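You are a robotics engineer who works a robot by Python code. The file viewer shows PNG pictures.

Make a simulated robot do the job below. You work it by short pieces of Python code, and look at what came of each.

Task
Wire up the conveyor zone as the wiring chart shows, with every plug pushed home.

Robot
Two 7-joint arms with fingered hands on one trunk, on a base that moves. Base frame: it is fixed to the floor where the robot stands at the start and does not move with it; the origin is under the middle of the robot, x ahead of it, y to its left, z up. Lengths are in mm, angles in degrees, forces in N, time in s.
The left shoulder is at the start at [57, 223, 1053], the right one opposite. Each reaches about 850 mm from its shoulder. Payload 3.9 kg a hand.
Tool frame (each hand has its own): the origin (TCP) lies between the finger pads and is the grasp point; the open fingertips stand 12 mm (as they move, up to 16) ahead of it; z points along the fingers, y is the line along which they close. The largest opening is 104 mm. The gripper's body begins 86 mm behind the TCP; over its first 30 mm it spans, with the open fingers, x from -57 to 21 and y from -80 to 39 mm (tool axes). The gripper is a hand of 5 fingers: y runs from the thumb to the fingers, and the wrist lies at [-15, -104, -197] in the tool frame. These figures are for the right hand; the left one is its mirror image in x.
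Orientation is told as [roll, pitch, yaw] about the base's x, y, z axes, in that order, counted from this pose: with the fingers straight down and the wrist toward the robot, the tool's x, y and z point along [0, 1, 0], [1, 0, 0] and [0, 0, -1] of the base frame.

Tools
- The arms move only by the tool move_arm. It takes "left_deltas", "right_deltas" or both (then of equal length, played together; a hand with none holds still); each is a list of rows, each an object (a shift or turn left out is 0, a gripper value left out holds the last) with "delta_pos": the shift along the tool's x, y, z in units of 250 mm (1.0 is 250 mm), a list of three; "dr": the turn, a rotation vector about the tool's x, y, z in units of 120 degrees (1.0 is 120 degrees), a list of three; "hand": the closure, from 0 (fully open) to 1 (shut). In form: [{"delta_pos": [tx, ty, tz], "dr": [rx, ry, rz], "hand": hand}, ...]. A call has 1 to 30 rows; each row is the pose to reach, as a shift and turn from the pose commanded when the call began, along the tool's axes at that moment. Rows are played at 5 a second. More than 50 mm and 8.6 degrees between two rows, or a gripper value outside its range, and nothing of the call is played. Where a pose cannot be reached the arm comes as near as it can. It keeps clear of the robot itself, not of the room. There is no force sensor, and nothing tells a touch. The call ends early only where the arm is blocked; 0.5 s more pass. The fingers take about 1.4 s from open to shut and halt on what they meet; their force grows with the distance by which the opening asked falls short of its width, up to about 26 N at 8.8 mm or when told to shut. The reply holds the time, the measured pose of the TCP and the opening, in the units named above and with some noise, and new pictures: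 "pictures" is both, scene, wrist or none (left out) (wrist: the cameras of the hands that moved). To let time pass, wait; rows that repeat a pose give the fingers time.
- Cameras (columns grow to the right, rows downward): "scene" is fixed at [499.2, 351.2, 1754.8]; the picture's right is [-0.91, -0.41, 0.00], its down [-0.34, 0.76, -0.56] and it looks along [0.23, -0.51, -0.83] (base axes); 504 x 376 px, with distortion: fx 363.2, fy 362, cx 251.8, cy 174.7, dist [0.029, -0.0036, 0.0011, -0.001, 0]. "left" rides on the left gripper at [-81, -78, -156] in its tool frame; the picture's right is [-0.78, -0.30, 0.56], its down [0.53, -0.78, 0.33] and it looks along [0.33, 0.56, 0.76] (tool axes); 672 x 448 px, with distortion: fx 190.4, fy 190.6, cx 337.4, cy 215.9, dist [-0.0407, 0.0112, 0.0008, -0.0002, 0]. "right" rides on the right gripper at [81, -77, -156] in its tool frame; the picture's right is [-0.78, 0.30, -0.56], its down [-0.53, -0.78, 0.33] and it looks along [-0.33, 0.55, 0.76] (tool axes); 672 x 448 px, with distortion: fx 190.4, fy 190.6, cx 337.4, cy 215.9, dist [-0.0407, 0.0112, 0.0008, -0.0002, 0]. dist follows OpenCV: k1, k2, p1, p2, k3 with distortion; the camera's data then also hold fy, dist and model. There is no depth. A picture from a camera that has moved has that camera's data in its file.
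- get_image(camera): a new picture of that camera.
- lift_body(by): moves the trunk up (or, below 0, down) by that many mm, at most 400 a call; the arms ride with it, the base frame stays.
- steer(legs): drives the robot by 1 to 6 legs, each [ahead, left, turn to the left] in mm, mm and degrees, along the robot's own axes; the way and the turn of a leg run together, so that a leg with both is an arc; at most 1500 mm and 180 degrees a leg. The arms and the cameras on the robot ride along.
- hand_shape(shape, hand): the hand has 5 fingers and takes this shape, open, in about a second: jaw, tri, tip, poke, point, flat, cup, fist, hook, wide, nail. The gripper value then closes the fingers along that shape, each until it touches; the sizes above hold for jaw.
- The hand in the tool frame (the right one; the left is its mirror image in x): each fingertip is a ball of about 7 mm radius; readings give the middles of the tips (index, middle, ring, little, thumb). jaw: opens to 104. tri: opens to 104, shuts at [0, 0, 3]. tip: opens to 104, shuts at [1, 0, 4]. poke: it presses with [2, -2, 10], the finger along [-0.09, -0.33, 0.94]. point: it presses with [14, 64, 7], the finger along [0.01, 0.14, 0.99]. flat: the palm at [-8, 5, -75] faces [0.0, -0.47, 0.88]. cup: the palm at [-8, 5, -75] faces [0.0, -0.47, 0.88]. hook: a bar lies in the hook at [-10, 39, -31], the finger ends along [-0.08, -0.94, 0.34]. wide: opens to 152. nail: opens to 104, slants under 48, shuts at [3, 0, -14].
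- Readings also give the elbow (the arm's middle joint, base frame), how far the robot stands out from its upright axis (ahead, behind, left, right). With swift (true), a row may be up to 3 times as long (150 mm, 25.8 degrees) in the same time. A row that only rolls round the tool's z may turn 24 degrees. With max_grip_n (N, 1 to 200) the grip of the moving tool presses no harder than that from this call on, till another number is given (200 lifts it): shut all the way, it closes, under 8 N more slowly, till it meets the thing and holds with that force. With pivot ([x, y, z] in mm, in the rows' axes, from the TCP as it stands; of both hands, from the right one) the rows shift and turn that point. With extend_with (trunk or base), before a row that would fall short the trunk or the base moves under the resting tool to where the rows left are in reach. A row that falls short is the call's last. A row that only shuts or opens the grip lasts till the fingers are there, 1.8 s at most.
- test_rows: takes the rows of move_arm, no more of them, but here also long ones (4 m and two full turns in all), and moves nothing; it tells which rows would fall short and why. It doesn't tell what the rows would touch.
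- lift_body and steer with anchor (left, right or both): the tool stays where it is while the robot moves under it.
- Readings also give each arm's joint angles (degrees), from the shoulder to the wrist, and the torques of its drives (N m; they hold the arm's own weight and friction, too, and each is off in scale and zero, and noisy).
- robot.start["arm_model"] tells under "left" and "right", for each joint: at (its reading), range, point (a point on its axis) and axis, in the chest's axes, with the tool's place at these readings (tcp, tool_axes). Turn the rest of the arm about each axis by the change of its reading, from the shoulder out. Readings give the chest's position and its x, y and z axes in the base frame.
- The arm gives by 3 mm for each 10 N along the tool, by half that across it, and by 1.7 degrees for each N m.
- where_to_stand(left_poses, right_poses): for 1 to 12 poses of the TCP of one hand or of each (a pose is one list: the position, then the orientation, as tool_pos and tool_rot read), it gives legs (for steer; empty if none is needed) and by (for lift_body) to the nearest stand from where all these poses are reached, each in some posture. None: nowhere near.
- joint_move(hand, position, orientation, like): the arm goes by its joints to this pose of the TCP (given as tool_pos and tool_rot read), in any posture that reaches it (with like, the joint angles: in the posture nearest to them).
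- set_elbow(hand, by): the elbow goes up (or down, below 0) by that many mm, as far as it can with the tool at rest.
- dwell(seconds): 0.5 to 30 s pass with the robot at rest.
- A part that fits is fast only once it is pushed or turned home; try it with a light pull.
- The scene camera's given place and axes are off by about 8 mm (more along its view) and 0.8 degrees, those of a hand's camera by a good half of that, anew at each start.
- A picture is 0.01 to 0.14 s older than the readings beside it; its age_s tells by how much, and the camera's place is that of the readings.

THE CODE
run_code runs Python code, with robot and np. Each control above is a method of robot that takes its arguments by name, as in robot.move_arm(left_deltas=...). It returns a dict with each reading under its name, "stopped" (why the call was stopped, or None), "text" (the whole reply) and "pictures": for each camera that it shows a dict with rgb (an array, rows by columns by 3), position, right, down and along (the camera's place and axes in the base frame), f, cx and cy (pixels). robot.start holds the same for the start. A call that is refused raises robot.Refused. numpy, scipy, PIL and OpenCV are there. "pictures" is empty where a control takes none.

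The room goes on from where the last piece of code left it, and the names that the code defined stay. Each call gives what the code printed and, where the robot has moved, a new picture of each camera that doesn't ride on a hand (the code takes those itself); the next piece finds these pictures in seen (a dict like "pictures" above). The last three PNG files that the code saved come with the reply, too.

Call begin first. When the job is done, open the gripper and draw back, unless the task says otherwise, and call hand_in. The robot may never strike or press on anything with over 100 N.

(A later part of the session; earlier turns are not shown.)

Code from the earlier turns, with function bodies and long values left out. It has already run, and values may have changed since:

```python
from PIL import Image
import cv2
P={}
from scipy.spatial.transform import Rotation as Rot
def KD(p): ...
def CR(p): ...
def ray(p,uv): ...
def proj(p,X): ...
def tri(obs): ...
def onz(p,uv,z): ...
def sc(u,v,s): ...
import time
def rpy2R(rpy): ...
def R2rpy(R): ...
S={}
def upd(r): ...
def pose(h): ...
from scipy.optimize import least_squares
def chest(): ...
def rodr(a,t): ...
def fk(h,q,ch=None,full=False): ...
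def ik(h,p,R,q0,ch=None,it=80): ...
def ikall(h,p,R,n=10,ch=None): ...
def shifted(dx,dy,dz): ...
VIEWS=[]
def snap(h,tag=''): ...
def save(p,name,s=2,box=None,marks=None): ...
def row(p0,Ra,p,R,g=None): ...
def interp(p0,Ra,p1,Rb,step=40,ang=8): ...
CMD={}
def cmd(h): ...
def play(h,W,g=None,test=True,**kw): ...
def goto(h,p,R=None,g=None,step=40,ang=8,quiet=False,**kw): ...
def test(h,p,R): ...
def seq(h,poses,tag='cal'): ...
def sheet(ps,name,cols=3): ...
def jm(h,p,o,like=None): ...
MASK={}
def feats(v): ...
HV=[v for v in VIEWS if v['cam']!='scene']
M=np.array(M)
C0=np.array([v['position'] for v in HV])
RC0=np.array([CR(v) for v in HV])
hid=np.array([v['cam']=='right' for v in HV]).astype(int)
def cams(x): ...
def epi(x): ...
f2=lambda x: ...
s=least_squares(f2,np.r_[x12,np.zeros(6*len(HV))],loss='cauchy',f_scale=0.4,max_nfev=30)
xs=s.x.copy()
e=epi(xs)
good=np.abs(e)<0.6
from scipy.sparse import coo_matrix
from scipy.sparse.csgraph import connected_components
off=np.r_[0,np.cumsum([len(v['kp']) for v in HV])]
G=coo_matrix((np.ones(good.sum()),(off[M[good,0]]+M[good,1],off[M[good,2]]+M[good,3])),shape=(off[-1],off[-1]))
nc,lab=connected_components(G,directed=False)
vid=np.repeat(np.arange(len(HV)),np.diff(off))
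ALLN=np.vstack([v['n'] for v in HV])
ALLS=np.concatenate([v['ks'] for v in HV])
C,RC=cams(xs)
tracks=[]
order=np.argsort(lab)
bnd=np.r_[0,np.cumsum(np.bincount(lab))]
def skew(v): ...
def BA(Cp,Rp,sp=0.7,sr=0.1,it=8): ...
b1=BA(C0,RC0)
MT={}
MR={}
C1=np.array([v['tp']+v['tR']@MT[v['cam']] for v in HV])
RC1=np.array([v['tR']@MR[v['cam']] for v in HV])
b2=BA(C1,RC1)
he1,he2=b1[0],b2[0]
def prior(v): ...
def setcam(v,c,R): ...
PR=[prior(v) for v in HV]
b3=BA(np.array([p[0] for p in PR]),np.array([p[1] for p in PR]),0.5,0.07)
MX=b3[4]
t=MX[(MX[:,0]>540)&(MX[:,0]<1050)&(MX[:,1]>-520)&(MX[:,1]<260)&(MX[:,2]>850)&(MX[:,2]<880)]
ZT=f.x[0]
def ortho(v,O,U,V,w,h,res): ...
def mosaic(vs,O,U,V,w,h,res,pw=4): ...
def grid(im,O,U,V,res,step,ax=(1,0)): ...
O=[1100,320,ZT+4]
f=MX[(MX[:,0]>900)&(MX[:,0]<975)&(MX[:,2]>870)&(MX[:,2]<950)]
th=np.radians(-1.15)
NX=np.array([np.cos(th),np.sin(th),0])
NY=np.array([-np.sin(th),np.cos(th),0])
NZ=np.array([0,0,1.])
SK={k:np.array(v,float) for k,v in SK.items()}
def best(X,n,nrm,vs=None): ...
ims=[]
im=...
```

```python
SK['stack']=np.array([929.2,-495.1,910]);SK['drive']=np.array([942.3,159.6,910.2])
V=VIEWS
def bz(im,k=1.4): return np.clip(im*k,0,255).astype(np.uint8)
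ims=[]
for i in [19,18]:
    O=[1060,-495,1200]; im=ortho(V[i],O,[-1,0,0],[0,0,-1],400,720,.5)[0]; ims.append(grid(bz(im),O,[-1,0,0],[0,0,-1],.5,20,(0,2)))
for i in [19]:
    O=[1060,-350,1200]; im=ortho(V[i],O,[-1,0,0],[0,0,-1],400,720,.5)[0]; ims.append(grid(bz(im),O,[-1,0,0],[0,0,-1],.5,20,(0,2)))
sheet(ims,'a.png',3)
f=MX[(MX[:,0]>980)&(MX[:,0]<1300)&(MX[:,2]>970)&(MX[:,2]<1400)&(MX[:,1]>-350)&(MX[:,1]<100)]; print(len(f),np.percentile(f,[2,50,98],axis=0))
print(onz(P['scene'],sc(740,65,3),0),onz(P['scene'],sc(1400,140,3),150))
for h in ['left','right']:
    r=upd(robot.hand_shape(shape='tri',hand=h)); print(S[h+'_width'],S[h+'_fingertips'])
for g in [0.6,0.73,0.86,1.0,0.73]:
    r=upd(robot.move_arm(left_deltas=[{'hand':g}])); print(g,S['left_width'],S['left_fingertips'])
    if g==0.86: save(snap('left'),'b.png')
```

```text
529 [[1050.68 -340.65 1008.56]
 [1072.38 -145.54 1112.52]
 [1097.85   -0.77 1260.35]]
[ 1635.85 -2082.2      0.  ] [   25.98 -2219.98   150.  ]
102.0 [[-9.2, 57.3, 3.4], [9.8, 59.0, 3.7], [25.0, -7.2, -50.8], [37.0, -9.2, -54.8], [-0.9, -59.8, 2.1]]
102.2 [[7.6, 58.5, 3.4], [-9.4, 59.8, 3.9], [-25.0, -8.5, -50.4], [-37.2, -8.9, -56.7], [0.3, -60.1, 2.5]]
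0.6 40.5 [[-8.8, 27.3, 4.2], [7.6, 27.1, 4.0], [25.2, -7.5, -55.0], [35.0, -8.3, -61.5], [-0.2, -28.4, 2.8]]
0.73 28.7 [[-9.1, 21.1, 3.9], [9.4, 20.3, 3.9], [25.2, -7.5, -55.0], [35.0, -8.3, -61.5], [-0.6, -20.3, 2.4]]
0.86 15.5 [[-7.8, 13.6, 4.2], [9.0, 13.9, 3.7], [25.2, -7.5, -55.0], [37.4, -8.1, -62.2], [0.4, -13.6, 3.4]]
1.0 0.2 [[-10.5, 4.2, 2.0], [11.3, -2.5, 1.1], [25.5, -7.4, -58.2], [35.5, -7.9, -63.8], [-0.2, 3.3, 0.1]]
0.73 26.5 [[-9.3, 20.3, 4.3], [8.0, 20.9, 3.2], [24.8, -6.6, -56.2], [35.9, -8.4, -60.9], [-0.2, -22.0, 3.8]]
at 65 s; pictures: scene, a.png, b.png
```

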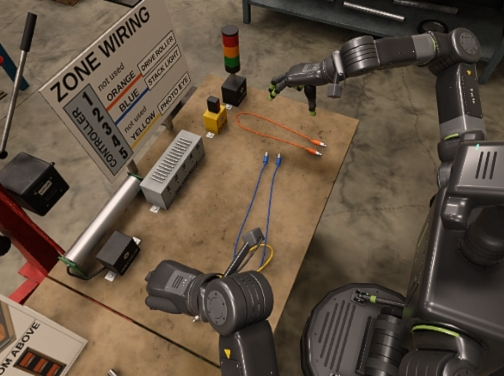

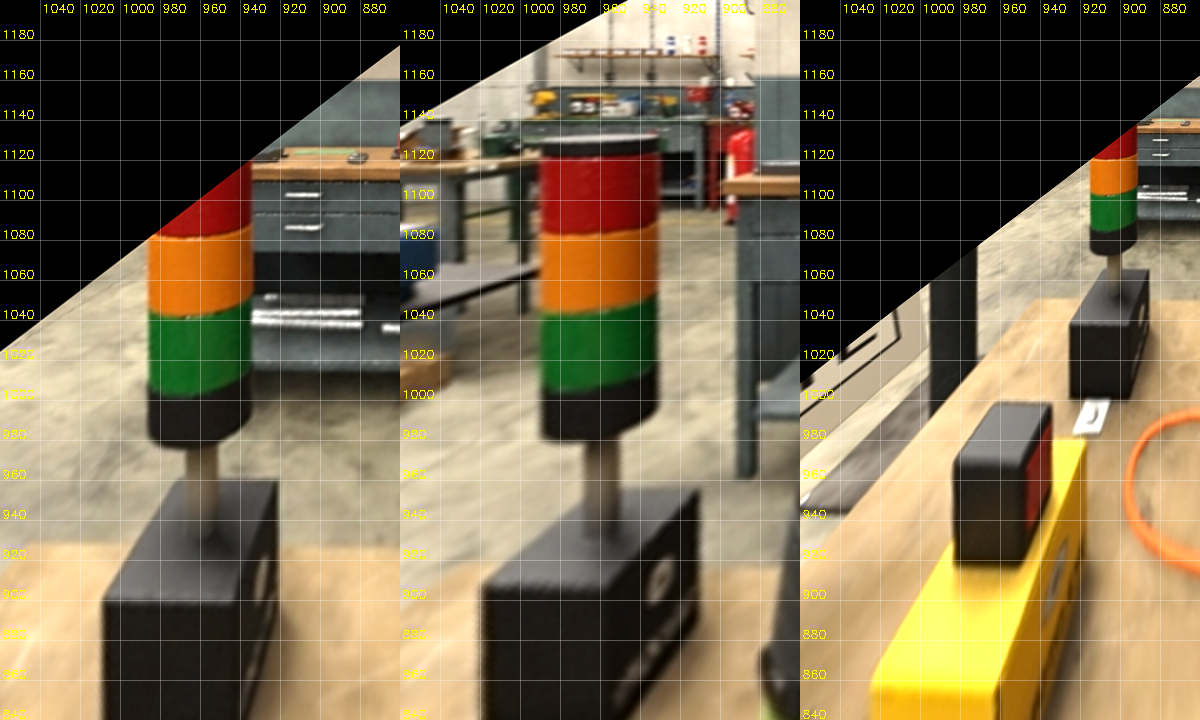

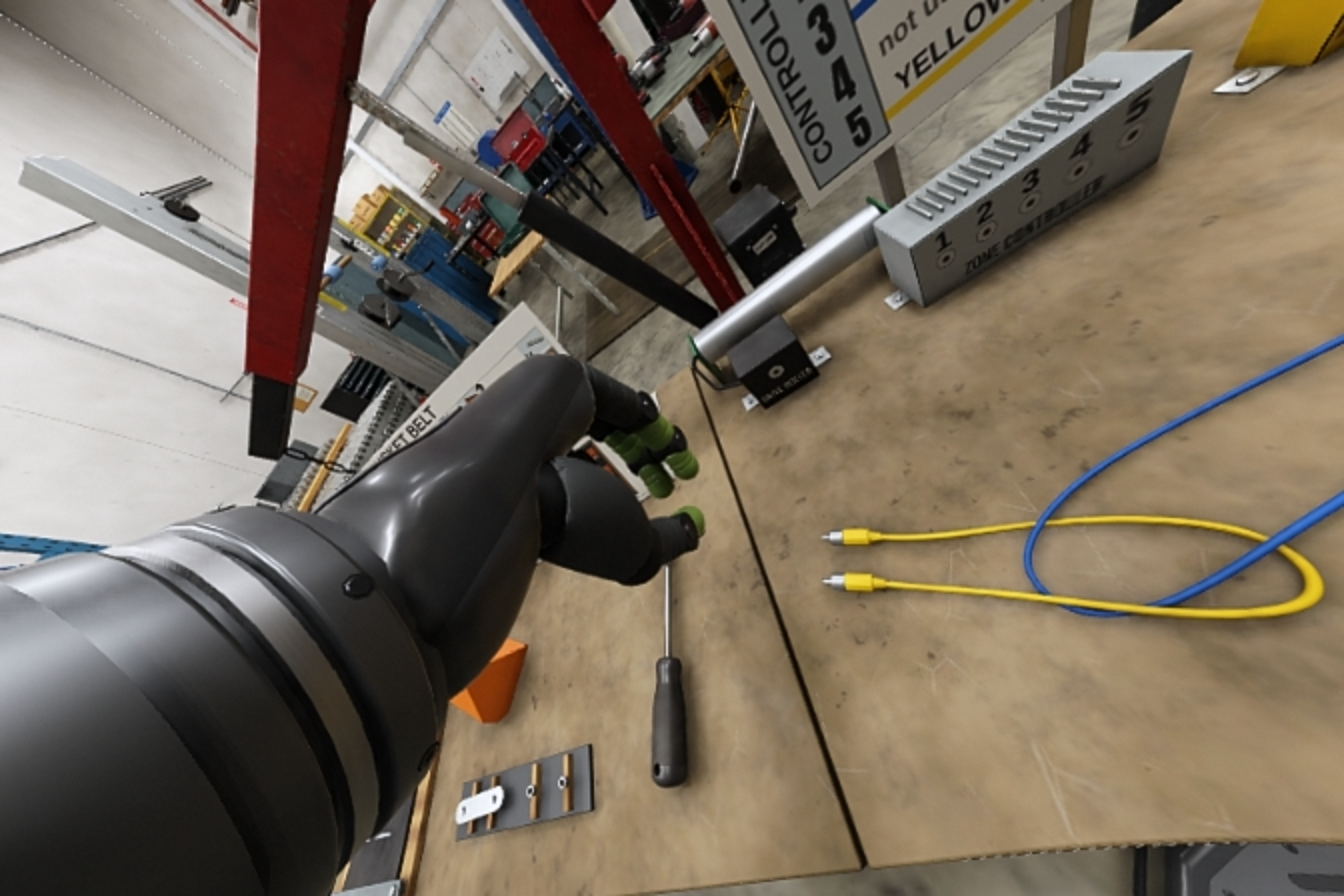

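```python
from scipy.ndimage import map_coordinates, gaussian_filter
DIM=dict(pl=10.,pr=2.2,cl=11.,cr=7.0,bl=34.,br=7.3,rl=44.,r0=4.6,r1=2.8)
def unit(v): v=np.array(v,float); return v/np.linalg.norm(v)
def hd(deg,el=0): return np.array([np.cos(np.radians(deg))*np.cos(np.radians(el)),np.sin(np.radians(deg))*np.cos(np.radians(el)),np.sin(np.radians(el))])
def angs(a): return np.degrees([np.arctan2(a[1],a[0]),np.arcsin(a[2])])
def contour(c,F,a,D=None,back=None):
    # points and outward nudges of visible edges. F: middle of the collar's front face
    D=D or DIM; w=c-F; wa=w@a; e1=unit(w-wa*a); e2=np.cross(a,e1); rho=w@e1
    if back is None: back=wa<0
    Pn=[];N=[];T=[]
    def side(ss,rr,tag):
        for s_,r in zip(ss,rr):
            for sg in(1,-1):
                n=e1*r/rho+sg*e2*np.sqrt(1-(r/rho)**2); Pn.append(F+a*s_+n*r);N.append(n);T.append(tag)
    def arc(s_,r,tag,far=False):
        for t in np.radians(np.linspace(-60,60,7)):
            n=(-1 if far else 1)*e1*np.cos(t)+e2*np.sin(t); Pn.append(F+a*s_+n*r);N.append(np.cross(unit(c-Pn[-1]),np.cross(a,n)));T.append(tag)
    u=np.linspace(0,1,5)
    side(D['pl']*(.3+.4*u),[D['pr']]*5,0); side(-D['cl']*(.1+.8*u),[D['cr']]*5,1)
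    u=np.linspace(0,1,9); side(-D['cl']-1-(D['bl']-D['cl']-2)*u,[D['br']]*9,2)
    u=np.linspace(.35,.9,4); side(-D['bl']-(D['rl']-D['bl'])*u,D['r0']+(D['r1']-D['r0'])*u,3)
    arc(-D['cl'],D['br'],4); arc(0,D['cr'],5); arc(-D['bl'],D['br'],6)
    d=unit(a-(a@unit(w))*unit(w))
    for k in range(2): Pn.append(F+a*(D['pl']-1.2)+d*1.2);N.append(d);T.append(7)
    return np.array(Pn),np.array(N),np.array(T)
def labimg(v):
    if 'lab' not in v:
        l=cv2.cvtColor(v['rgb'].astype(np.float32)/255,cv2.COLOR_RGB2Lab); v['lab']=l*np.array([.6,1,1],np.float32)
    return v['lab']
def occl(v,X,sph):
    o=np.zeros(len(X),bool)
    for c_,r in sph:
        d=X-v['position'];L=np.linalg.norm(d,axis=1);d=d/L[:,None];t=d@(c_-v['position'])
        o|=(np.linalg.norm(c_-v['position']-d*t[:,None],axis=1)<r)&(t<L+9)
    return o
def fitplug(vs,F,a,rng=(4,3,2,1.5,1.2),sph=(),free=False,pri=(5,8),tags=(0,1,2,3,4,5,6,7),verbose=True):
    F0=np.array(F,float);a0=unit(a);b1_=unit(np.cross(NZ,a0));b2_=np.cross(a0,b1_); keys=list(DIM)
    def unp(x):
        D=dict(DIM)
        if free: D={k:DIM[k]+x[5+i] for i,k in enumerate(keys)}
        aa=unit(a0+b1_*np.radians(x[3])+b2_*np.radians(x[4])); return F0+x[:3]+(aa-a0)*15,aa,D
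    x=np.zeros(5+(len(keys) if free else 0))
    for R_ in rng:
        F,a,D=unp(x);ob=[]
        for v in vs:
            X,N,T=contour(v['position'],F,a,D); uv=proj(v,X)
            tg=np.cross(N,X-v['position']);tg/=np.linalg.norm(tg,axis=1,keepdims=True); tv=proj(v,X+tg*.1)-uv; n=np.c_[-tv[:,1],tv[:,0]];n/=np.linalg.norm(n,axis=1,keepdims=True)
            N=N/np.linalg.norm(N,axis=1,keepdims=True); ppm=np.abs(((proj(v,X+N*.1)-uv)*n).sum(1))*10
            ts=np.linspace(-1,1,41); rr=np.maximum(np.where(T==0,min(R_,1.8),R_)*ppm,1.0); off_=ts[None]*rr[:,None]
            L=labimg(v); g=0
            for ch in range(3):
                f=lambda o:map_coordinates(L[...,ch],[uv[:,1,None]+o*n[:,1,None],uv[:,0,None]+o*n[:,0,None]],order=1,mode='nearest')
                g=g+(f(off_+.75)-f(off_-.75))**2
            g=gaussian_filter(np.sqrt(g),(0,2),mode='nearest'); k=g.argmax(1); gm=g.max(1)
            ok=(k>1)&(k<39)&(gm>3)&(uv[:,0]>2)&(uv[:,1]>2)&(uv[:,0]<669)&(uv[:,1]<445)&np.isin(T,tags)&~occl(v,X,sph)&((X-v['position'])@v['along']>0)
            ok&=MASK2[v['cam']][np.clip(uv[:,1].astype(int),0,447),np.clip(uv[:,0].astype(int),0,671)]>0
            ob.append((v,uv+n*off_[np.arange(len(k)),k][:,None],n,ok,np.minimum(gm/12,1)))
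        def res(x):
            F,a,D=unp(x);r=[]
            for v,t,n,ok,w in ob: r.append((((proj(v,contour(v['position'],F,a,D)[0])-t)*n).sum(1)*w)[ok])
            return np.concatenate(r+[x[:3]/pri[0]*.5,x[3:5]/pri[1]*.5,x[5:]*.2])
        s=least_squares(res,x,loss='soft_l1',f_scale=.3,x_scale=1.0);x=s.x
    F,a,D=unp(x)
    if verbose: print('F',F,'ang',angs(a),'n',[int(o[3].sum()) for o in ob],'res',np.median(np.abs(s.fun)).round(2),{k:round(q,2) for k,q in D.items()} if free else '')
    return F,a,D
MASK2={h:MASK[h].copy() for h in MASK}
def look(v,X,half=(35,25),res=.16,up=NZ,k=1.0):
    z=unit(X-v['position']);u=unit(np.cross(z,up));w=np.cross(z,u); W,H=int(2*half[0]/res),int(2*half[1]/res)
    O=X-u*half[0]-w*half[1]; im=bz(ortho(v,O,u,w,W,H,res)[0],k)
    def to(Y):
        d=np.atleast_2d(Y)-v['position'];Yp=v['position']+d*(((X-v['position'])@z)/(d@z))[:,None]; return np.c_[(Yp-O)@u,(Yp-O)@w]/res
    def back(px,py): return proj(v,O+u*px*res+w*py*res)
    cv2.putText(im,f"{v['id']}",(2,12),0,.45,(255,255,0),1)
    return im,to,back
def showplug(v,F,a,half=(35,25),res=.16,extra=(),k=1.0,ctr=-15):
    im,to,_=look(v,F+a*ctr,half,res,k=k)
    for q in to(contour(v['position'],F,a)[0]): cv2.circle(im,(int(round(q[0])),int(round(q[1]))),1,(255,0,255),-1)
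    for e in extra: cv2.drawMarker(im,tuple(int(round(t)) for t in to(e)[0]),(0,255,255),0,7)
    return im
PL={'bl_a':([757,-305,867.3],hd(-79)),'bl_b':([719,-313,867.3],hd(-80)),'or_a':([609,-369.5,867.3],hd(177)),'or_b':([606,-409,867.3],hd(176)),'ye_a':([759.5,199.5,867.3],hd(66)),'ye_b':([722,216.5,867.3],hd(66))}
ims=[]
for k,(F,a) in PL.items():
    vs=best(np.array(F),7,NZ); F,a,D=fitplug(vs,F,a,free=True); PL[k]=(F,a)
    ims+=[showplug(v,F,a,(32,22),.2) for v in vs[:4]]
sheet(ims,'a.png',4)
```

```text
F [ 757.32 -304.2   868.35] ang [-76.31   0.89] n [41, 60, 58, 53, 62, 58, 60] res 0.18 {'pl': np.float64(8.71), 'pr': np.float64(1.1), 'cl': np.float64(12.03), 'cr': np.float64(5.17), 'bl': np.float64(33.84), 'br': np.float64(6.85), 'rl': np.float64(43.99), 'r0': np.float64(4.85), 'r1': np.float64(2.94)}
F [ 718.2  -312.99  868.74] ang [-76.57   2.62] n [61, 58, 61, 60, 62, 54, 52] res 0.17 {'pl': np.float64(8.78), 'pr': np.float64(1.2), 'cl': np.float64(11.81), 'cr': np.float64(4.75), 'bl': np.float64(33.6), 'br': np.float64(6.9), 'rl': np.float64(43.99), 'r0': np.float64(4.87), 'r1': np.float64(2.9)}
F [ 606.94 -367.35  868.88] ang [175.51   1.17] n [64, 66, 66, 39, 68, 62, 40] res 0.19 {'pl': np.float64(9.96), 'pr': np.float64(1.71), 'cl': np.float64(11.04), 'cr': np.float64(3.87), 'bl': np.float64(33.34), 'br': np.float64(6.91), 'rl': np.float64(43.99), 'r0': np.float64(4.8), 'r1': np.float64(2.85)}
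F [ 604.61 -407.22  869.38] ang [175.3    3.19] n [67, 65, 68, 42, 65, 62, 40] res 0.18 {'pl': np.float64(9.73), 'pr': np.float64(1.75), 'cl': np.float64(10.93), 'cr': np.float64(3.81), 'bl': np.float64(33.66), 'br': np.float64(6.99), 'rl': np.float64(44.0), 'r0': np.float64(4.86), 'r1': np.float64(2.97)}
F [758.92 200.04 868.37] ang [63.81  3.41] n [59, 44, 60, 34, 58, 62, 62] res 0.2 {'pl': np.float64(7.65), 'pr': np.float64(2.22), 'cl': np.float64(12.01), 'cr': np.float64(4.11), 'bl': np.float64(33.86), 'br': np.float64(6.77), 'rl': np.float64(44.05), 'r0': np.float64(4.72), 'r1': np.float64(2.83)}
F [721.9  217.25 867.34] ang [64.83 -0.  ] n [64, 62, 63, 65, 65, 67, 49] res 0.15 {'pl': np.float64(8.76), 'pr': np.float64(1.32), 'cl': np.float64(11.85), 'cr': np.float64(4.93), 'bl': np.float64(33.85), 'br': np.float64(6.87), 'rl': np.float64(43.96), 'r0': np.float64(4.6), 'r1': np.float64(2.79)}
at 65 s; pictures: a.png
```

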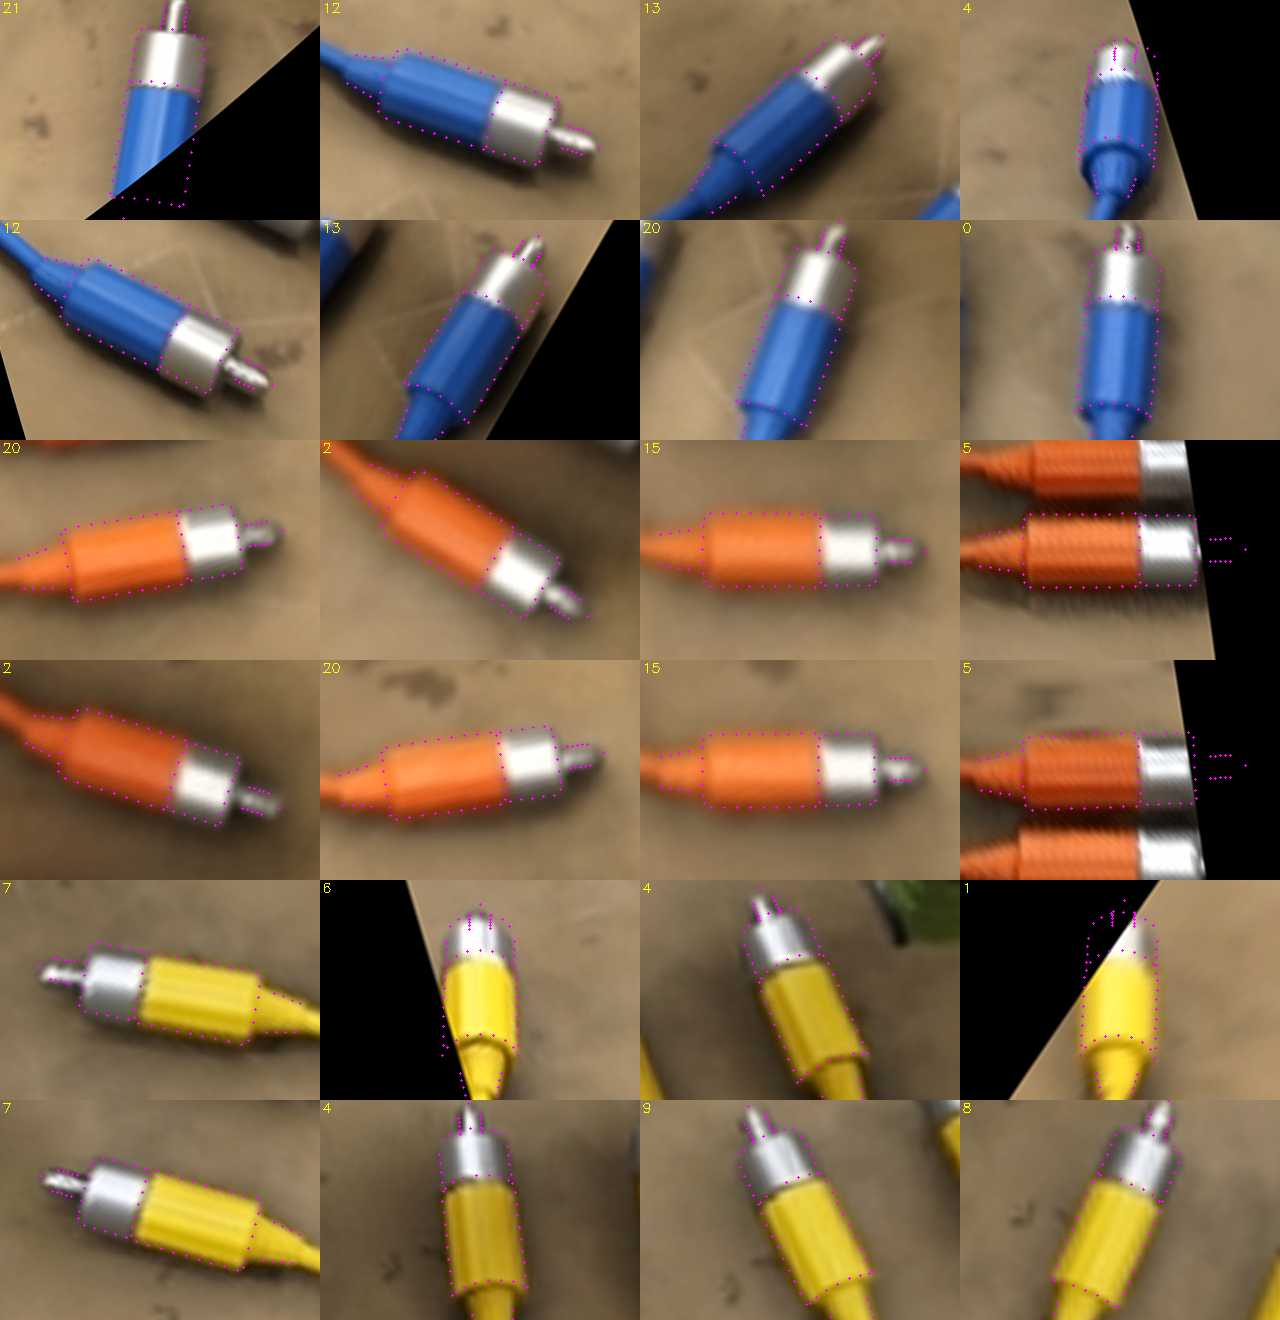

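```python
DIM.update(pl=9.5,pr=2.0,cl=12.,cr=6.7,bl=34.,br=6.95,r0=4.8,r1=2.85)
def fitplug(vs,F,a,rng=(4,3,2,1.5,1.2),sph=(),free=False,pri=(5,8),tags=(1,2,3,4,5,6),verbose=True):
    F0=np.array(F,float);a0=unit(a);b1_=unit(np.cross(NZ,a0));b2_=np.cross(a0,b1_); keys=list(DIM)
    def unp(x):
        D=dict(DIM)
        if free: D={k:DIM[k]+x[5+i] for i,k in enumerate(keys)}
        aa=unit(a0+b1_*np.radians(x[3])+b2_*np.radians(x[4])); return F0+x[:3]+(aa-a0)*15,aa,D
    x=np.zeros(5+(len(keys) if free else 0))
    for R_ in rng:
        F,a,D=unp(x);ob=[]
        for v in vs:
            X,N,T=contour(v['position'],F,a,D); uv=proj(v,X)
            tg=np.cross(N,X-v['position']);tg/=np.linalg.norm(tg,axis=1,keepdims=True); tv=proj(v,X+tg*.1)-uv; n=np.c_[-tv[:,1],tv[:,0]];n/=np.linalg.norm(n,axis=1,keepdims=True)
            N=N/np.linalg.norm(N,axis=1,keepdims=True); ppm=np.abs(((proj(v,X+N*.1)-uv)*n).sum(1))*10
            ts=np.linspace(-1,1,41); rr=np.maximum(np.where(T==0,min(R_,1.8),R_)*ppm,1.0); off_=ts[None]*rr[:,None]
            L=labimg(v); g=0
            for ch in range(3):
                f=lambda o:map_coordinates(L[...,ch],[uv[:,1,None]+o*n[:,1,None],uv[:,0,None]+o*n[:,0,None]],order=1,mode='nearest')
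                wl=np.array([1,.15,.5,.5,.5,.7,.8,1])[T][:,None] if ch==0 else 1
                g=g+(wl*(f(off_+.75)-f(off_-.75)))**2
            g=gaussian_filter(np.sqrt(g),(0,2),mode='nearest'); k=g.argmax(1); gm=g.max(1)
            ok=(k>1)&(k<39)&(gm>2.5)&(uv[:,0]>2)&(uv[:,1]>2)&(uv[:,0]<669)&(uv[:,1]<445)&np.isin(T,tags)&~occl(v,X,sph)&((X-v['position'])@v['along']>0)
            ok&=(MASK2 if sph else MASK)[v['cam']][np.clip(uv[:,1].astype(int),0,447),np.clip(uv[:,0].astype(int),0,671)]>0
            ob.append((v,uv+n*off_[np.arange(len(k)),k][:,None],n,ok,np.minimum(gm/12,1)*np.array([.5,.6,1,.6,1,.5,.7,.5])[T]))
        def res(x):
            F,a,D=unp(x);r=[]
            for v,t,n,ok,w in ob: r.append((((proj(v,contour(v['position'],F,a,D)[0])-t)*n).sum(1)*w)[ok])
            return np.concatenate(r+[x[:3]/pri[0]*.5,x[3:5]/pri[1]*.5,x[5:]*.2])
        s=least_squares(res,x,loss='soft_l1',f_scale=.3,x_scale=1.0);x=s.x
    F,a,D=unp(x)
    if verbose: print('F',F,'ang',angs(a),'n',[int(o[3].sum()) for o in ob],'res',np.median(np.abs(s.fun)).round(2),{k:round(float(q),2) for k,q in D.items()} if free else '')
    return F,a,D
for k,(F,a) in PL.items():
    vs=best(np.array(F),7,NZ); F,a,D=fitplug(vs,F,a); PL[k]=(F,a)
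print('feet',onz(P['left'],sc(1100,455,2),0),onz(P['right'],sc(545,558,2),0),onz(P['right'],sc(305,430,2),0),onz(P['left'],sc(828,572,2),0))
print('base feats',tri([(P['left'],sc(1162,772,2)),(P['right'],sc(285,712,2))]),tri([(P['left'],sc(1097,717,2)),(P['right'],sc(272,654,2))]))
for z in [150,250]:
    print(z,[onz(P['left'],sc(*u,2),z).round().tolist() for u in [(925,740),(965,680),(1020,668),(1100,682),(1200,740),(1340,830)]])
print(onz(P['right'],sc(60,178,2),800),onz(P['left'],sc(1250,335,2),800))
```

```text
F [ 757.36 -303.98  867.29] ang [-75.92  -1.52] n [31, 50, 47, 46, 50, 52, 51] res 0.11 
F [ 718.51 -313.04  867.41] ang [-76.14   0.36] n [49, 49, 50, 51, 52, 48, 52] res 0.12 
F [ 606.34 -368.12  867.75] ang [177.11  -0.99] n [53, 53, 52, 39, 54, 47, 26] res 0.16 
F [ 604.07 -408.56  867.65] ang [178.42  -0.73] n [50, 51, 53, 48, 45, 26, 46] res 0.2 
F [758.51 200.18 866.82] ang [64.52  0.56] n [55, 41, 53, 33, 55, 54, 53] res 0.12 
F [722.04 217.21 866.67] ang [64.6  -1.32] n [54, 54, 51, 54, 54, 54, 41] res 0.11 
feet [ 600.15 -518.72    0.  ] [ 592.49 -535.29    0.  ] [617.37 231.84   0.  ] [622.19 226.25   0.  ]
base feats (array([  79.92, -161.49,  111.53]), array([3.31, 3.31])) (array([ 212.12, -108.14,  362.62]), array([15.38, 15.38]))
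150 [[208.0, 178.0, 150.0], [287.0, 37.0, 150.0], [278.0, -70.0, 150.0], [224.0, -174.0, 150.0], [125.0, -236.0, 150.0], [25.0, -286.0, 150.0]]
250 [[229.0, 160.0, 250.0], [301.0, 31.0, 250.0], [293.0, -67.0, 250.0], [243.0, -162.0, 250.0], [152.0, -219.0, 250.0], [62.0, -264.0, 250.0]]
[573.22 268.08 800.  ] [ 546.9  -369.17  800.  ]
at 65 s; pictures: none, as the robot has not moved
```

```python
SG={'right':1,'left':-1}
def toolR(h,a,tilt=5,roll=0):
    a=unit(a); z0=unit(-NZ+(NZ@a)*a); z0=rodr(a,np.radians(roll))@z0; t=np.radians(tilt)
    z=z0*np.cos(t)+a*np.sin(t); x=SG[h]*(a*np.cos(t)-z0*np.sin(t)); return np.array([x,np.cross(z,x),z]).T
HS=np.array([[8,16,3,8],[-8,16,3,8],[0,-16,3,8],[8,30,-15,11],[-8,30,-15,11],[10,36,-40,12],[-10,36,-40,12],[8,22,-70,16],[-15,15,-65,26],[-38,10,-60,22],[3,-32,-18,12],[3,-44,-45,18],[0,-42,-75,22],[-17,-10,-95,40],[-15,-45,-120,40],[-15,-70,-152,42],[-15,-104,-197,58],[88,-88,-171,30],[81,-77,-156,18],[42,-88,-172,20]],float)
def hsph(h,p,R): return np.c_[p+(HS[:,:3]*[SG[h],1,1])@R.T,HS[:,3]]
BOX={'ctrl':([934,-230,860],[1000,-10,951]),'drive':([941,120,860],[1000,200,937]),'photo':([931,-382,860],[990,-318,937]),'eye':([945,-362,935],[980,-338,985]),'stack':([928,-532,860],[992,-458,937]),'roller':([1000,-40,860],[1065,270,935]),'table':([535,-565,820],[1120,1500,860]),'chart2':([900,320,860],[1100,700,1150])}
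def clear(sp,skip=()):
    c,r=sp[:,:3],sp[:,3]; out={}
    for k,(lo,hi) in BOX.items(): out[k]=(np.linalg.norm(np.maximum(np.maximum(lo-c,c-hi),0),axis=1)-r).min()
    dr=np.hypot(c[:,0]-960,c[:,1]+495.5)-26; dz=np.maximum(np.maximum(c[:,2]-1132,985-c[:,2]),0); out['tower']=(np.hypot(np.maximum(dr,0),dz)-r).min()
    out['chart']=(np.hypot(np.maximum(1048+(np.maximum(c[:,2],985)-1008)*.18-c[:,0],0),np.maximum(np.maximum(c[:,1]-30,-380-c[:,1]),0))-r).min()
    k=min((k for k in out if k not in skip),key=out.get); return round(float(out[k]),1),k
def armsph(h,q,ch=None):
    p,R,js,ax=fk(h,q,ch,True); e,w=js[3],js[5]
    return np.vstack([hsph(h,p,R),[np.r_[e+(w-e)*t,55] for t in np.linspace(0,.85,6)],[np.r_[js[1]+(e-js[1])*t,60] for t in (.5,.75)]])
def sdist(A,B): return (np.linalg.norm(A[:,None,:3]-B[None,:,:3],axis=2)-A[:,None,3]-B[None,:,3]).min()
def chest_at(x,y,dz=0,hdg=0):
    t,R=chest(); bx,by,bh=S['robot x, y, heading']; Rz=rodr(NZ,np.radians(hdg-bh)); return Rz@(t-[bx,by,0])+[x,y,dz],Rz@R
def grasp_pose(h,F,a,tilt=5,s=-22,dz=1.3):
    a=unit([a[0],a[1],0]); R=toolR(h,a,tilt); c=F+a*s; c[2]=867+dz; return c-R@[0,0,3.7],R
def ins_pose(h,k,gap=0,tilt=5,roll=0):
    R=toolR(h,NX,tilt,roll); return SK[k]+NX*(-22-gap)-R@[0,0,3.7],R
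def follow(h,poses,q0,ch):
    q=q0;out=[];pp=None
    for p,R in poses:
        for w in (interp(*pp,p,R,60,15) if pp else [(p,R)]): s=ik(h,*w,q,ch,25 if pp else 80);q=s[0]
        out.append((np.round(q).astype(int).tolist(),int(s[3]),round(s[1])));pp=(p,R)
    return out
for by in [-300,-380,-450]:
  for dz in [0,100]:
    print(by,dz,follow('left',[grasp_pose('left',*PL['bl_a']),ins_pose('left','c3',60),ins_pose('left','c3',0)],S['left_joint angles'],chest_at(300,by,dz)))
print(clear(hsph('left',*ins_pose('left','c3'))),clear(hsph('left',*ins_pose('left','stack'))),clear(hsph('left',*ins_pose('left','stack')),['stack']))
```

```text
-300 0 [([115, 20, -105, 119, 63, -85, 118], 24, 0), ([125, 17, -122, 84, 94, -100, 147], 15, 0), ([120, 11, -121, 65, 91, -99, 136], 15, 0)]
-300 100 [([97, 19, -106, 116, 45, -88, 119], 27, 0), ([110, 19, -117, 84, 82, -99, 153], 16, 0), ([107, 12, -116, 65, 80, -97, 141], 18, 0)]
-380 0 [([112, 36, -104, 127, 58, -85, 110], 16, 0), ([125, 29, -121, 89, 86, -100, 142], 14, 0), ([120, 23, -120, 71, 85, -98, 132], 16, 0)]
-380 100 [([93, 36, -104, 124, 40, -86, 111], 19, 0), ([108, 31, -114, 89, 74, -99, 147], 15, 0), ([106, 24, -114, 71, 74, -96, 137], 19, 0)]
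-450 0 [([108, 51, -99, 131, 55, -84, 99], 12, 0), ([123, 40, -118, 90, 79, -101, 134], 13, 0), ([119, 32, -117, 72, 78, -98, 125], 17, 0)]
-450 100 [([88, 50, -99, 128, 37, -81, 101], 15, 0), ([105, 42, -109, 90, 66, -100, 139], 15, 0), ([104, 33, -110, 72, 68, -95, 130], 20, 0)]
(0.9, 'ctrl') (2.9, 'stack') (13.0, 'tower')
at 65 s; pictures: none, as the robot has not moved
```

```python
def drive(x,y,hdg=0):
    bx,by,bh=S['robot x, y, heading']; d=rodr(NZ,-np.radians(bh))@[x-bx,y-by,0]
    legs=[[float(d[0]),float(d[1]),0]]+([[0,0,float(hdg-bh)]] if abs(hdg-bh)>2 else [])
    r=upd(robot.steer(legs=legs)); CMD.clear(); print('base',S['robot x, y, heading'],S['left_tool_pos'],S['right_tool_pos']); return r
def lift(by,**kw):
    r=upd(robot.lift_body(by=by,**kw)); CMD.clear(); print('lift',S['chest position'],S['chest axes'][0],S['trunk travel left (down, up)'],S['left_tool_pos'],S['right_tool_pos'])
lift(80)
drive(295,-370)
p=snap('left'); save(p,'a.png')
```

```text
lift [189.1, -50.6, 1153.5] [0.9984, 0.0, -0.0574] [-266.0, 126.0] [720.0, 220.6, 1179.5] [702.4, -329.7, 1158.2]
base [295.3, -371.2, 0.2] [813.4, -103.4, 1179.9] [794.0, -652.9, 1160.0]
at 69 s; pictures: scene, a.png
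```

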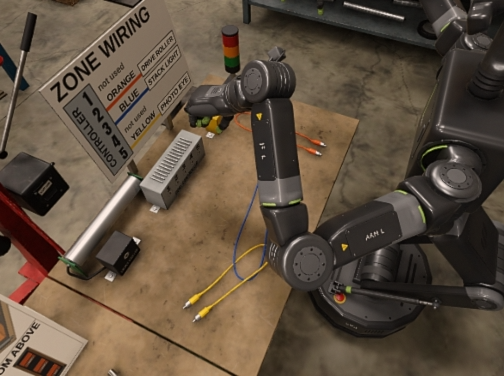

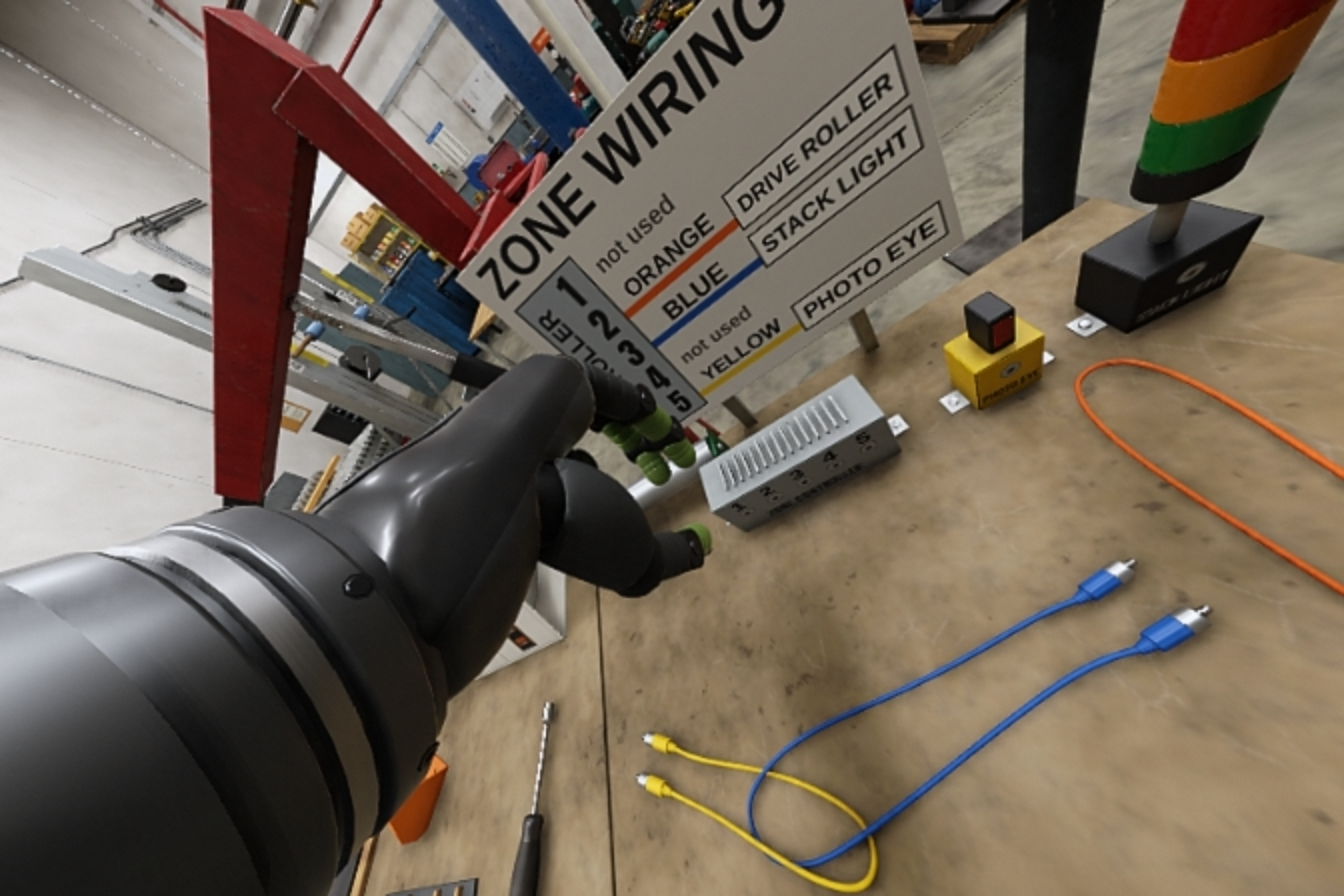

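```python
ALLD=np.vstack([v['de'] for v in HV])
ob_=np.concatenate([t[1] for t in tracks]); MP=np.repeat(np.arange(len(tracks)),[len(t[1]) for t in tracks]); MD=ALLD[ob_]
# weight of each map point by how well it is fixed
MCOV=[]
for X,(x_,id_) in zip(MX,tracks):
    u=X-b3[2][vid[id_]];d=np.linalg.norm(u,axis=1);u/=d[:,None]
    H=((np.eye(3)-u[:,:,None]*u[:,None,:])*((190/d/(0.12+0.02*ALLS[id_]))**2)[:,None,None]).sum(0); MCOV.append(np.linalg.inv(H+1e-9*np.eye(3)))
MCOV=np.array(MCOV)
def register(v,verbose=True):
    c0,R0_=prior(v); feats(v)
    u=MX-c0;dist=np.linalg.norm(u,axis=1);u=(u/dist[:,None])@R0_
    gate=(v['n']@u.T>np.cos(0.006+3.5/dist)[None])[:,MP]
    sim=np.where(gate,v['de']@MD.T,0); b=sim.argmax(1); ok=sim.max(1)>0.9
    ii=np.where(ok)[0]; pj=MP[b[ok]]; X=MX[pj]; n=v['n'][ii]
    e1=np.cross(n,[0,1,.01]);e1/=np.linalg.norm(e1,axis=1,keepdims=True);E=np.stack([e1,np.cross(n,e1)],1)
    Jx=E@R0_.T*190/dist[pj][:,None,None]; Cv=Jx@MCOV[pj]@Jx.transpose(0,2,1)+((0.12+0.02*v['ks'][ii])**2)[:,None,None]*np.eye(2); Wh=np.linalg.inv(np.linalg.cholesky(Cv))@E*190
    def f(x):
        u=(X-c0-x[:3])@(R0_@Rot.from_rotvec(x[3:],degrees=True).as_matrix());u/=np.linalg.norm(u,axis=1,keepdims=True)
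        return np.r_[np.einsum('nij,nj->ni',Wh,u).ravel(),x[:3]/1.0,x[3:]/.15]
    s=least_squares(f,np.zeros(6),loss='soft_l1',f_scale=2);s=least_squares(f,s.x,loss='cauchy',f_scale=1.5)
    setcam(v,c0+s.x[:3],R0_@Rot.from_rotvec(s.x[3:],degrees=True).as_matrix()); v['corr']=s.x
    # the tool's pose as this picture gives it
    dR=CR(v)@R0_.T; h=v['cam'];k=int(h=='right'); mt=MT[h]+MR[h]@he2[k,:3]; mr=MR[h]@Rot.from_rotvec(he2[k,3:]).as_matrix()
    v['vR']=CR(v)@mr.T; v['vp']=v['position']-v['vR']@mt
    r=np.linalg.norm(s.fun[:-6].reshape(-1,2),axis=1); inl=r<2.5
    if verbose: print('reg',v['id'],h,'n',len(ii),'inl',inl.sum(),'near',(inl&(dist[pj]<450)).sum(),'corr',s.x,'sd',np.sqrt(np.diag(np.linalg.inv(s.jac.T@s.jac)))[:3],'tcp diff',v['vp']-v['tp'])
    return v
def shot(h,tag='',wait=True,verbose=True):
    if wait: upd(robot.dwell(seconds=0.5))
    return register(snap(h,tag),verbose)
register(VIEWS[-1])
gp,gR=grasp_pose('left',*PL['bl_a'])
print(gp,R2rpy(gR),test('left',gp+[0,0,60],gR))
goto('left',gp+[0,0,150],gR,g=0.72)
goto('left',gp+[0,0,40],gR)
v=shot('left'); F,a,_=fitplug([v],*PL['bl_a'],rng=(2,1.5),pri=(1,2))
save(v,'a.png'); Image.fromarray(showplug(v,*PL['bl_a'],(60,45),.15)).save('b.png')
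```

```text
reg 24 left n 351 inl 273 near 119 corr [-1.45  0.77 -0.42 -0.05  0.04 -0.  ] sd [0.16 0.16 0.12] tcp diff [-0.87  1.46  1.29]
[ 751.93 -282.33  871.99] [-5.    0.   14.08] every row is in reach
left fingertips at the last pose, as now bent (base frame): [[773.0, -285.0, 929.0], [769.0, -269.0, 928.0], [737.0, -254.0, 986.0], [733.0, -243.0, 991.0], [730.0, -287.0, 930.0]]
left [ 749.8 -281.  1022.8] [-5.0, 0.1, 14.0] err [-2.13  1.33  0.81] 0.13 w 26.5 q [  92   34  -75  120   58 -103   94] elb [ 605.   15. 1148.]
left [ 751.1 -282.3  912.6] [-5.1, 0.2, 13.9] err [-0.83  0.03  0.61] 0.29 w 26.5 q [ 80  35 -84 121  43 -94  98] elb [ 593.   22. 1092.]
reg 25 left n 124 inl 74 near 56 corr [-1.48 -0.13 -0.86  0.1  -0.01 -0.06] sd [0.19 0.23 0.28] tcp diff [-0.95  0.18  0.1 ]
F [ 757.4  -304.4   867.12] ang [-76.83  -1.32] n [38] res 0.1
at 73 s; pictures: scene, a.png, b.png
```

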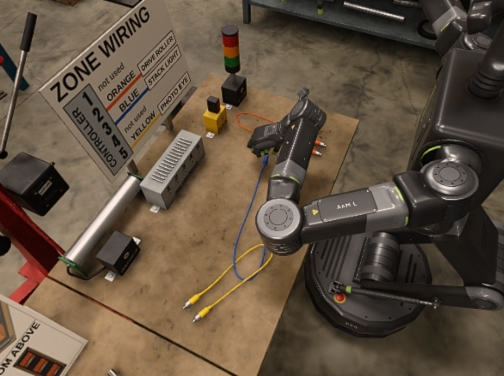

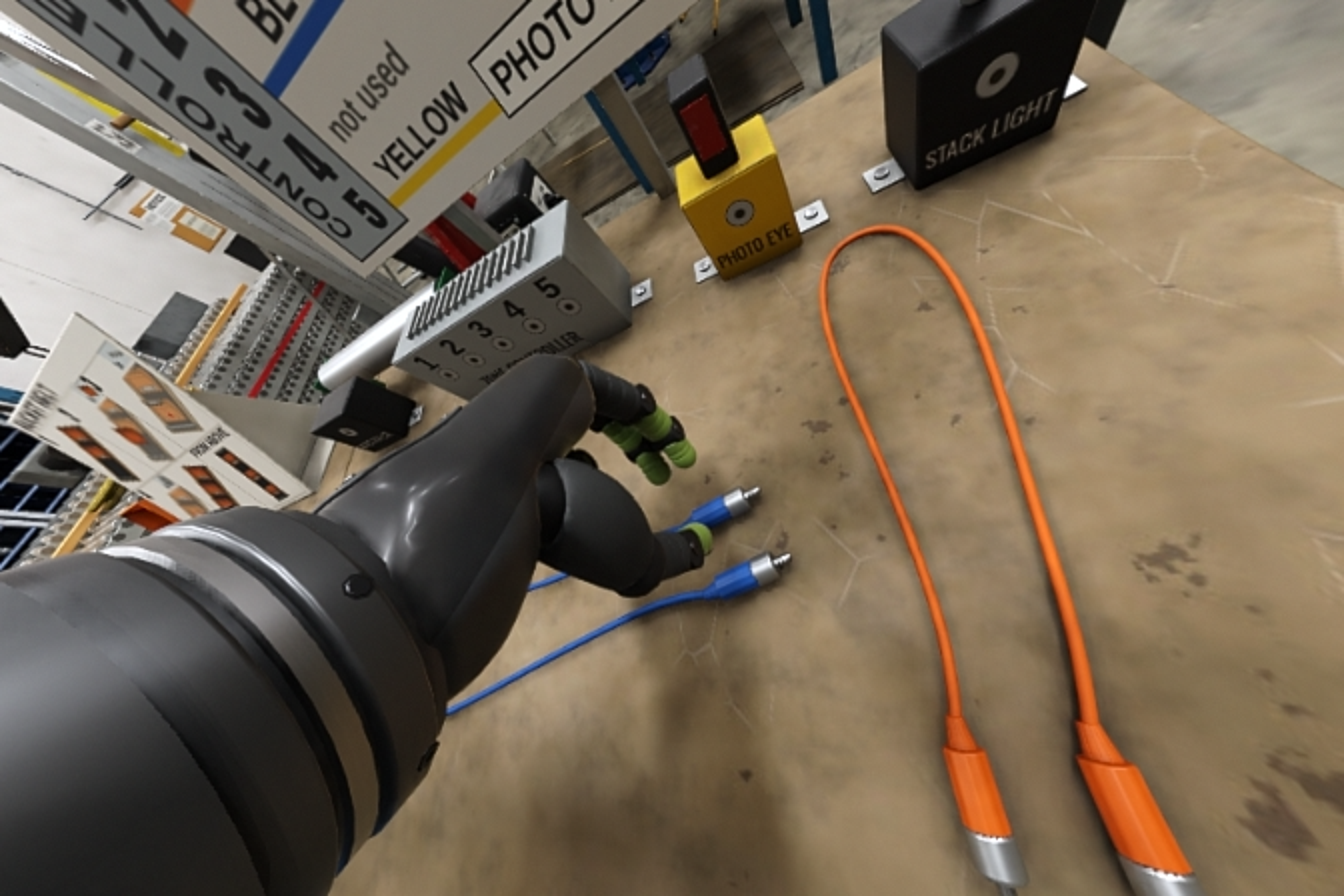

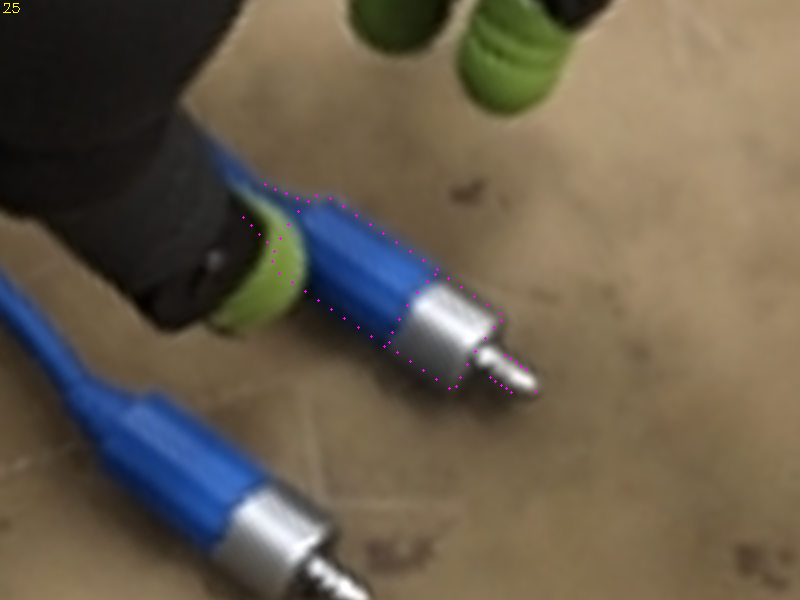

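```python
def mount(h):
    k=int(h=='right'); return MT[h]+MR[h]@he2[k,:3],MR[h]@Rot.from_rotvec(he2[k,3:]).as_matrix()
def vcam(h,p,R):
    mt,mr=mount(h); v={k:P[h][k] for k in('f','fy','cx','cy','dist')};v['cam']=h; setcam(v,p+R@mt,R@mr); return v
def find_obs(h,T,avoid,az,el,dist,ch=None,n=30000,q0=None,top=6,seed=0,mc=22,ma=30):
    # az: direction from the target to the camera, degrees in the base frame
    rng=np.random.default_rng(seed); mt,mr=mount(h); cand=[]; q0=S[h+'_joint angles'] if q0 is None else q0
    msk=cv2.erode(np.pad(MASK[h],1),np.ones((51,51)))[1:-1,1:-1]; K,D=KD(P[h])
    for i in range(n):
        A,E,Ds=rng.uniform(*az),rng.uniform(*el),rng.uniform(*dist); u,vv=rng.uniform(0,672),rng.uniform(0,448)
        if not msk[int(vv),int(u)]: continue
        w=-hd(A,E); c=T-w*Ds; nn=unit([(u-K[0,2])/186,(vv-K[1,2])/186,1])
        ax=np.cross(nn,w); Rc=rodr(w,rng.uniform(0,6.283))@rodr(unit(ax),np.arccos(np.clip(nn@w,-1,1)))
        R=Rc@mr.T; p=c-R@mt
        if R[2,2]>.45 or R[0,2]<-.3: continue
        sp=hsph(h,p,R); cl=clear(sp)
        if cl[0]<mc: continue
        if sdist(sp,avoid)<ma: continue
        cand.append((Ds*nn[2]**1.2,p,R,A,E,Ds,u,vv))
    cand.sort(key=lambda c:c[0]); out=[]; ch=ch or chest(); sh=fk(h,q0,ch,True)[2][1]
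    for c in cand:
        wr=c[1]+c[2]@[-15*SG[h],-104,-197]
        if not 300<np.linalg.norm(wr-sh)<600: continue
        for qq in (q0,np.array(q0)+[0,0,0,0,-180*np.sign(q0[4]),-2*q0[5],-180*np.sign(q0[6])],[60,40,-30,100,0,0,0]):
            s=ik(h,c[1],c[2],qq,ch,50)
            if s[1]<1 and s[2]<.5 and s[3]>14:
                sp=armsph(h,s[0],ch); body=np.array([np.r_[ch[0]+[0,0,z],170] for z in(0,-120,-240)])
                if clear(sp)[0]>mc and sdist(sp,avoid)>ma and sdist(sp[:-2],body)>20:
                    out.append((c[1],c[2],s[0])); print(len(out)-1,'score',round(c[0]),'az,el,d',np.round(c[3:6]),'px',np.round(c[6:]),'p',c[1].round(),R2rpy(c[2]).round(),'q',s[0].round(),'m',round(s[3]),clear(sp),round(sdist(sp,avoid))); break
        if len(out)>=top: break
    return out
def holder(h,k,roll=0,ch=None,q0=None):
    q=[110,30,-114,80,74,-98,140] if q0 is None else q0;A=[]
    for gap,up in((0,0),(50,0),(50,60)):
        p,R=ins_pose(h,k,gap,5,roll); q=ik(h,p+[0,0,up],R,q,ch)[0]; A.append(armsph(h,q,ch))
    return np.vstack(A)
t0=time.time()
AV=holder('left','c3')
OB=find_obs('right',SK['c3']-NX*15,AV,(-125,-100),(3,25),(150,300))
print(time.time()-t0)
```

```text
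0 score 78 az,el,d [-114.   20.  191.] px [34. 49.] p [ 717. -149.  942.] [-139.   74.  147.] q [ 64.   6. -72.  71. -64.  57. -57.] m 29 (25.1, 'table') 60
1 score 82 az,el,d [-112.    4.  206.] px [ 43. 413.] p [ 737. -154.  954.] [ -86.   23. -179.] q [ 71.  -0. -74.  55. -45.  74. -11.] m 23 (29.5, 'table') 34
2 score 93 az,el,d [-113.   10.  201.] px [ 38. 201.] p [ 733. -146.  947.] [-110.   55.  163.] q [ 63.   6. -70.  72. -61.  55. -35.] m 29 (32.4, 'table') 46
3 score 94 az,el,d [-112.   19.  185.] px [ 79. 139.] p [ 742. -132.  945.] [-111.   67.  165.] q [ 66.   3. -72.  68. -67.  56. -41.] m 26 (30.3, 'table') 35
4 score 95 az,el,d [-105.   17.  211.] px [ 33. 165.] p [ 731. -187.  939.] [-100.   66. -176.] q [ 69.   8. -73.  68. -60.  68. -47.] m 31 (27.2, 'table') 58
5 score 96 az,el,d [-119.    5.  226.] px [ 40. 364.] p [ 728. -149.  963.] [-90.  27. 171.] q [ 66.   6. -71.  71. -53.  58.  -5.] m 29 (35.8, 'table') 41
7.729604482650757
at 73 s; pictures: none, as the robot has not moved
```

```python
def tips(h,v=None):
    p,R=(v['vp'],v['vR']) if v is not None else pose(h); return p+np.array(S[h+'_fingertips'])[[0,1,4]]@R.T
def grip(h,g,**kw):
    r=upd(robot.move_arm(**{h+'_deltas':[{'hand':float(g)}]},**kw)); print('width',S[h+'_width'],np.array(S[h+'_fingertips'])[[0,1,4]].tolist()); return r
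grip('left',0.77)
offs=v['vp']-cmd('left')[0]; print(offs)
goto('left',gp-offs+[0,0,12],gR,step=15)
v=shot('left'); offs=v['vp']-cmd('left')[0]; print(offs)
goto('left',gp-offs,gR,step=6)
v=shot('left'); print(v['vp']-gp,tips('left',v),S['left_joint torques'])
Image.fromarray(showplug(v,*PL['bl_a'],(50,40),.125,extra=tips('left',v),k=1.3)).save('b.png')
```

```text
width 22.9 [[-9.1, 19.6, 3.8], [7.7, 18.7, 3.9], [-0.3, -18.6, 3.7]]
[-1.57  0.21  0.82]
left [ 752.6 -282.1  883.8] [-5.0, 0.2, 13.9] err [-0.9   0.43  0.63] 0.27 w 23.6 q [ 78  35 -87 119  39 -91  98] elb [ 589.   24. 1078.]
reg 26 left n 93 inl 47 near 37 corr [-1.2  -0.6   0.3   0.02 -0.1   0.03] sd [0.23 0.3  0.34] tcp diff [-0.2  -0.01  1.21]
[-1.4   0.32  2.04]
left [ 752.3 -282.6  872.6] [-5.1, 0.0, 13.9] err [-1.02  0.04  2.65] 0.21 w 23.8 q [ 77  35 -88 119  37 -90  99] elb [ 586.   22. 1071.]
reg 27 left n 79 inl 42 near 31 corr [-0.7   0.35 -0.4  -0.07  0.   -0.03] sd [0.25 0.27 0.41] tcp diff [-0.09  0.75  0.65]
[0.19 0.57 1.46] [[ 773.39 -286.17  870.46]
 [ 768.37 -270.42  868.61]
 [ 732.64 -286.72  870.54]] [21.76, 0.77, 5.74, 1.47, 0.32, -0.11, -0.29]
at 76 s; pictures: scene, b.png
```

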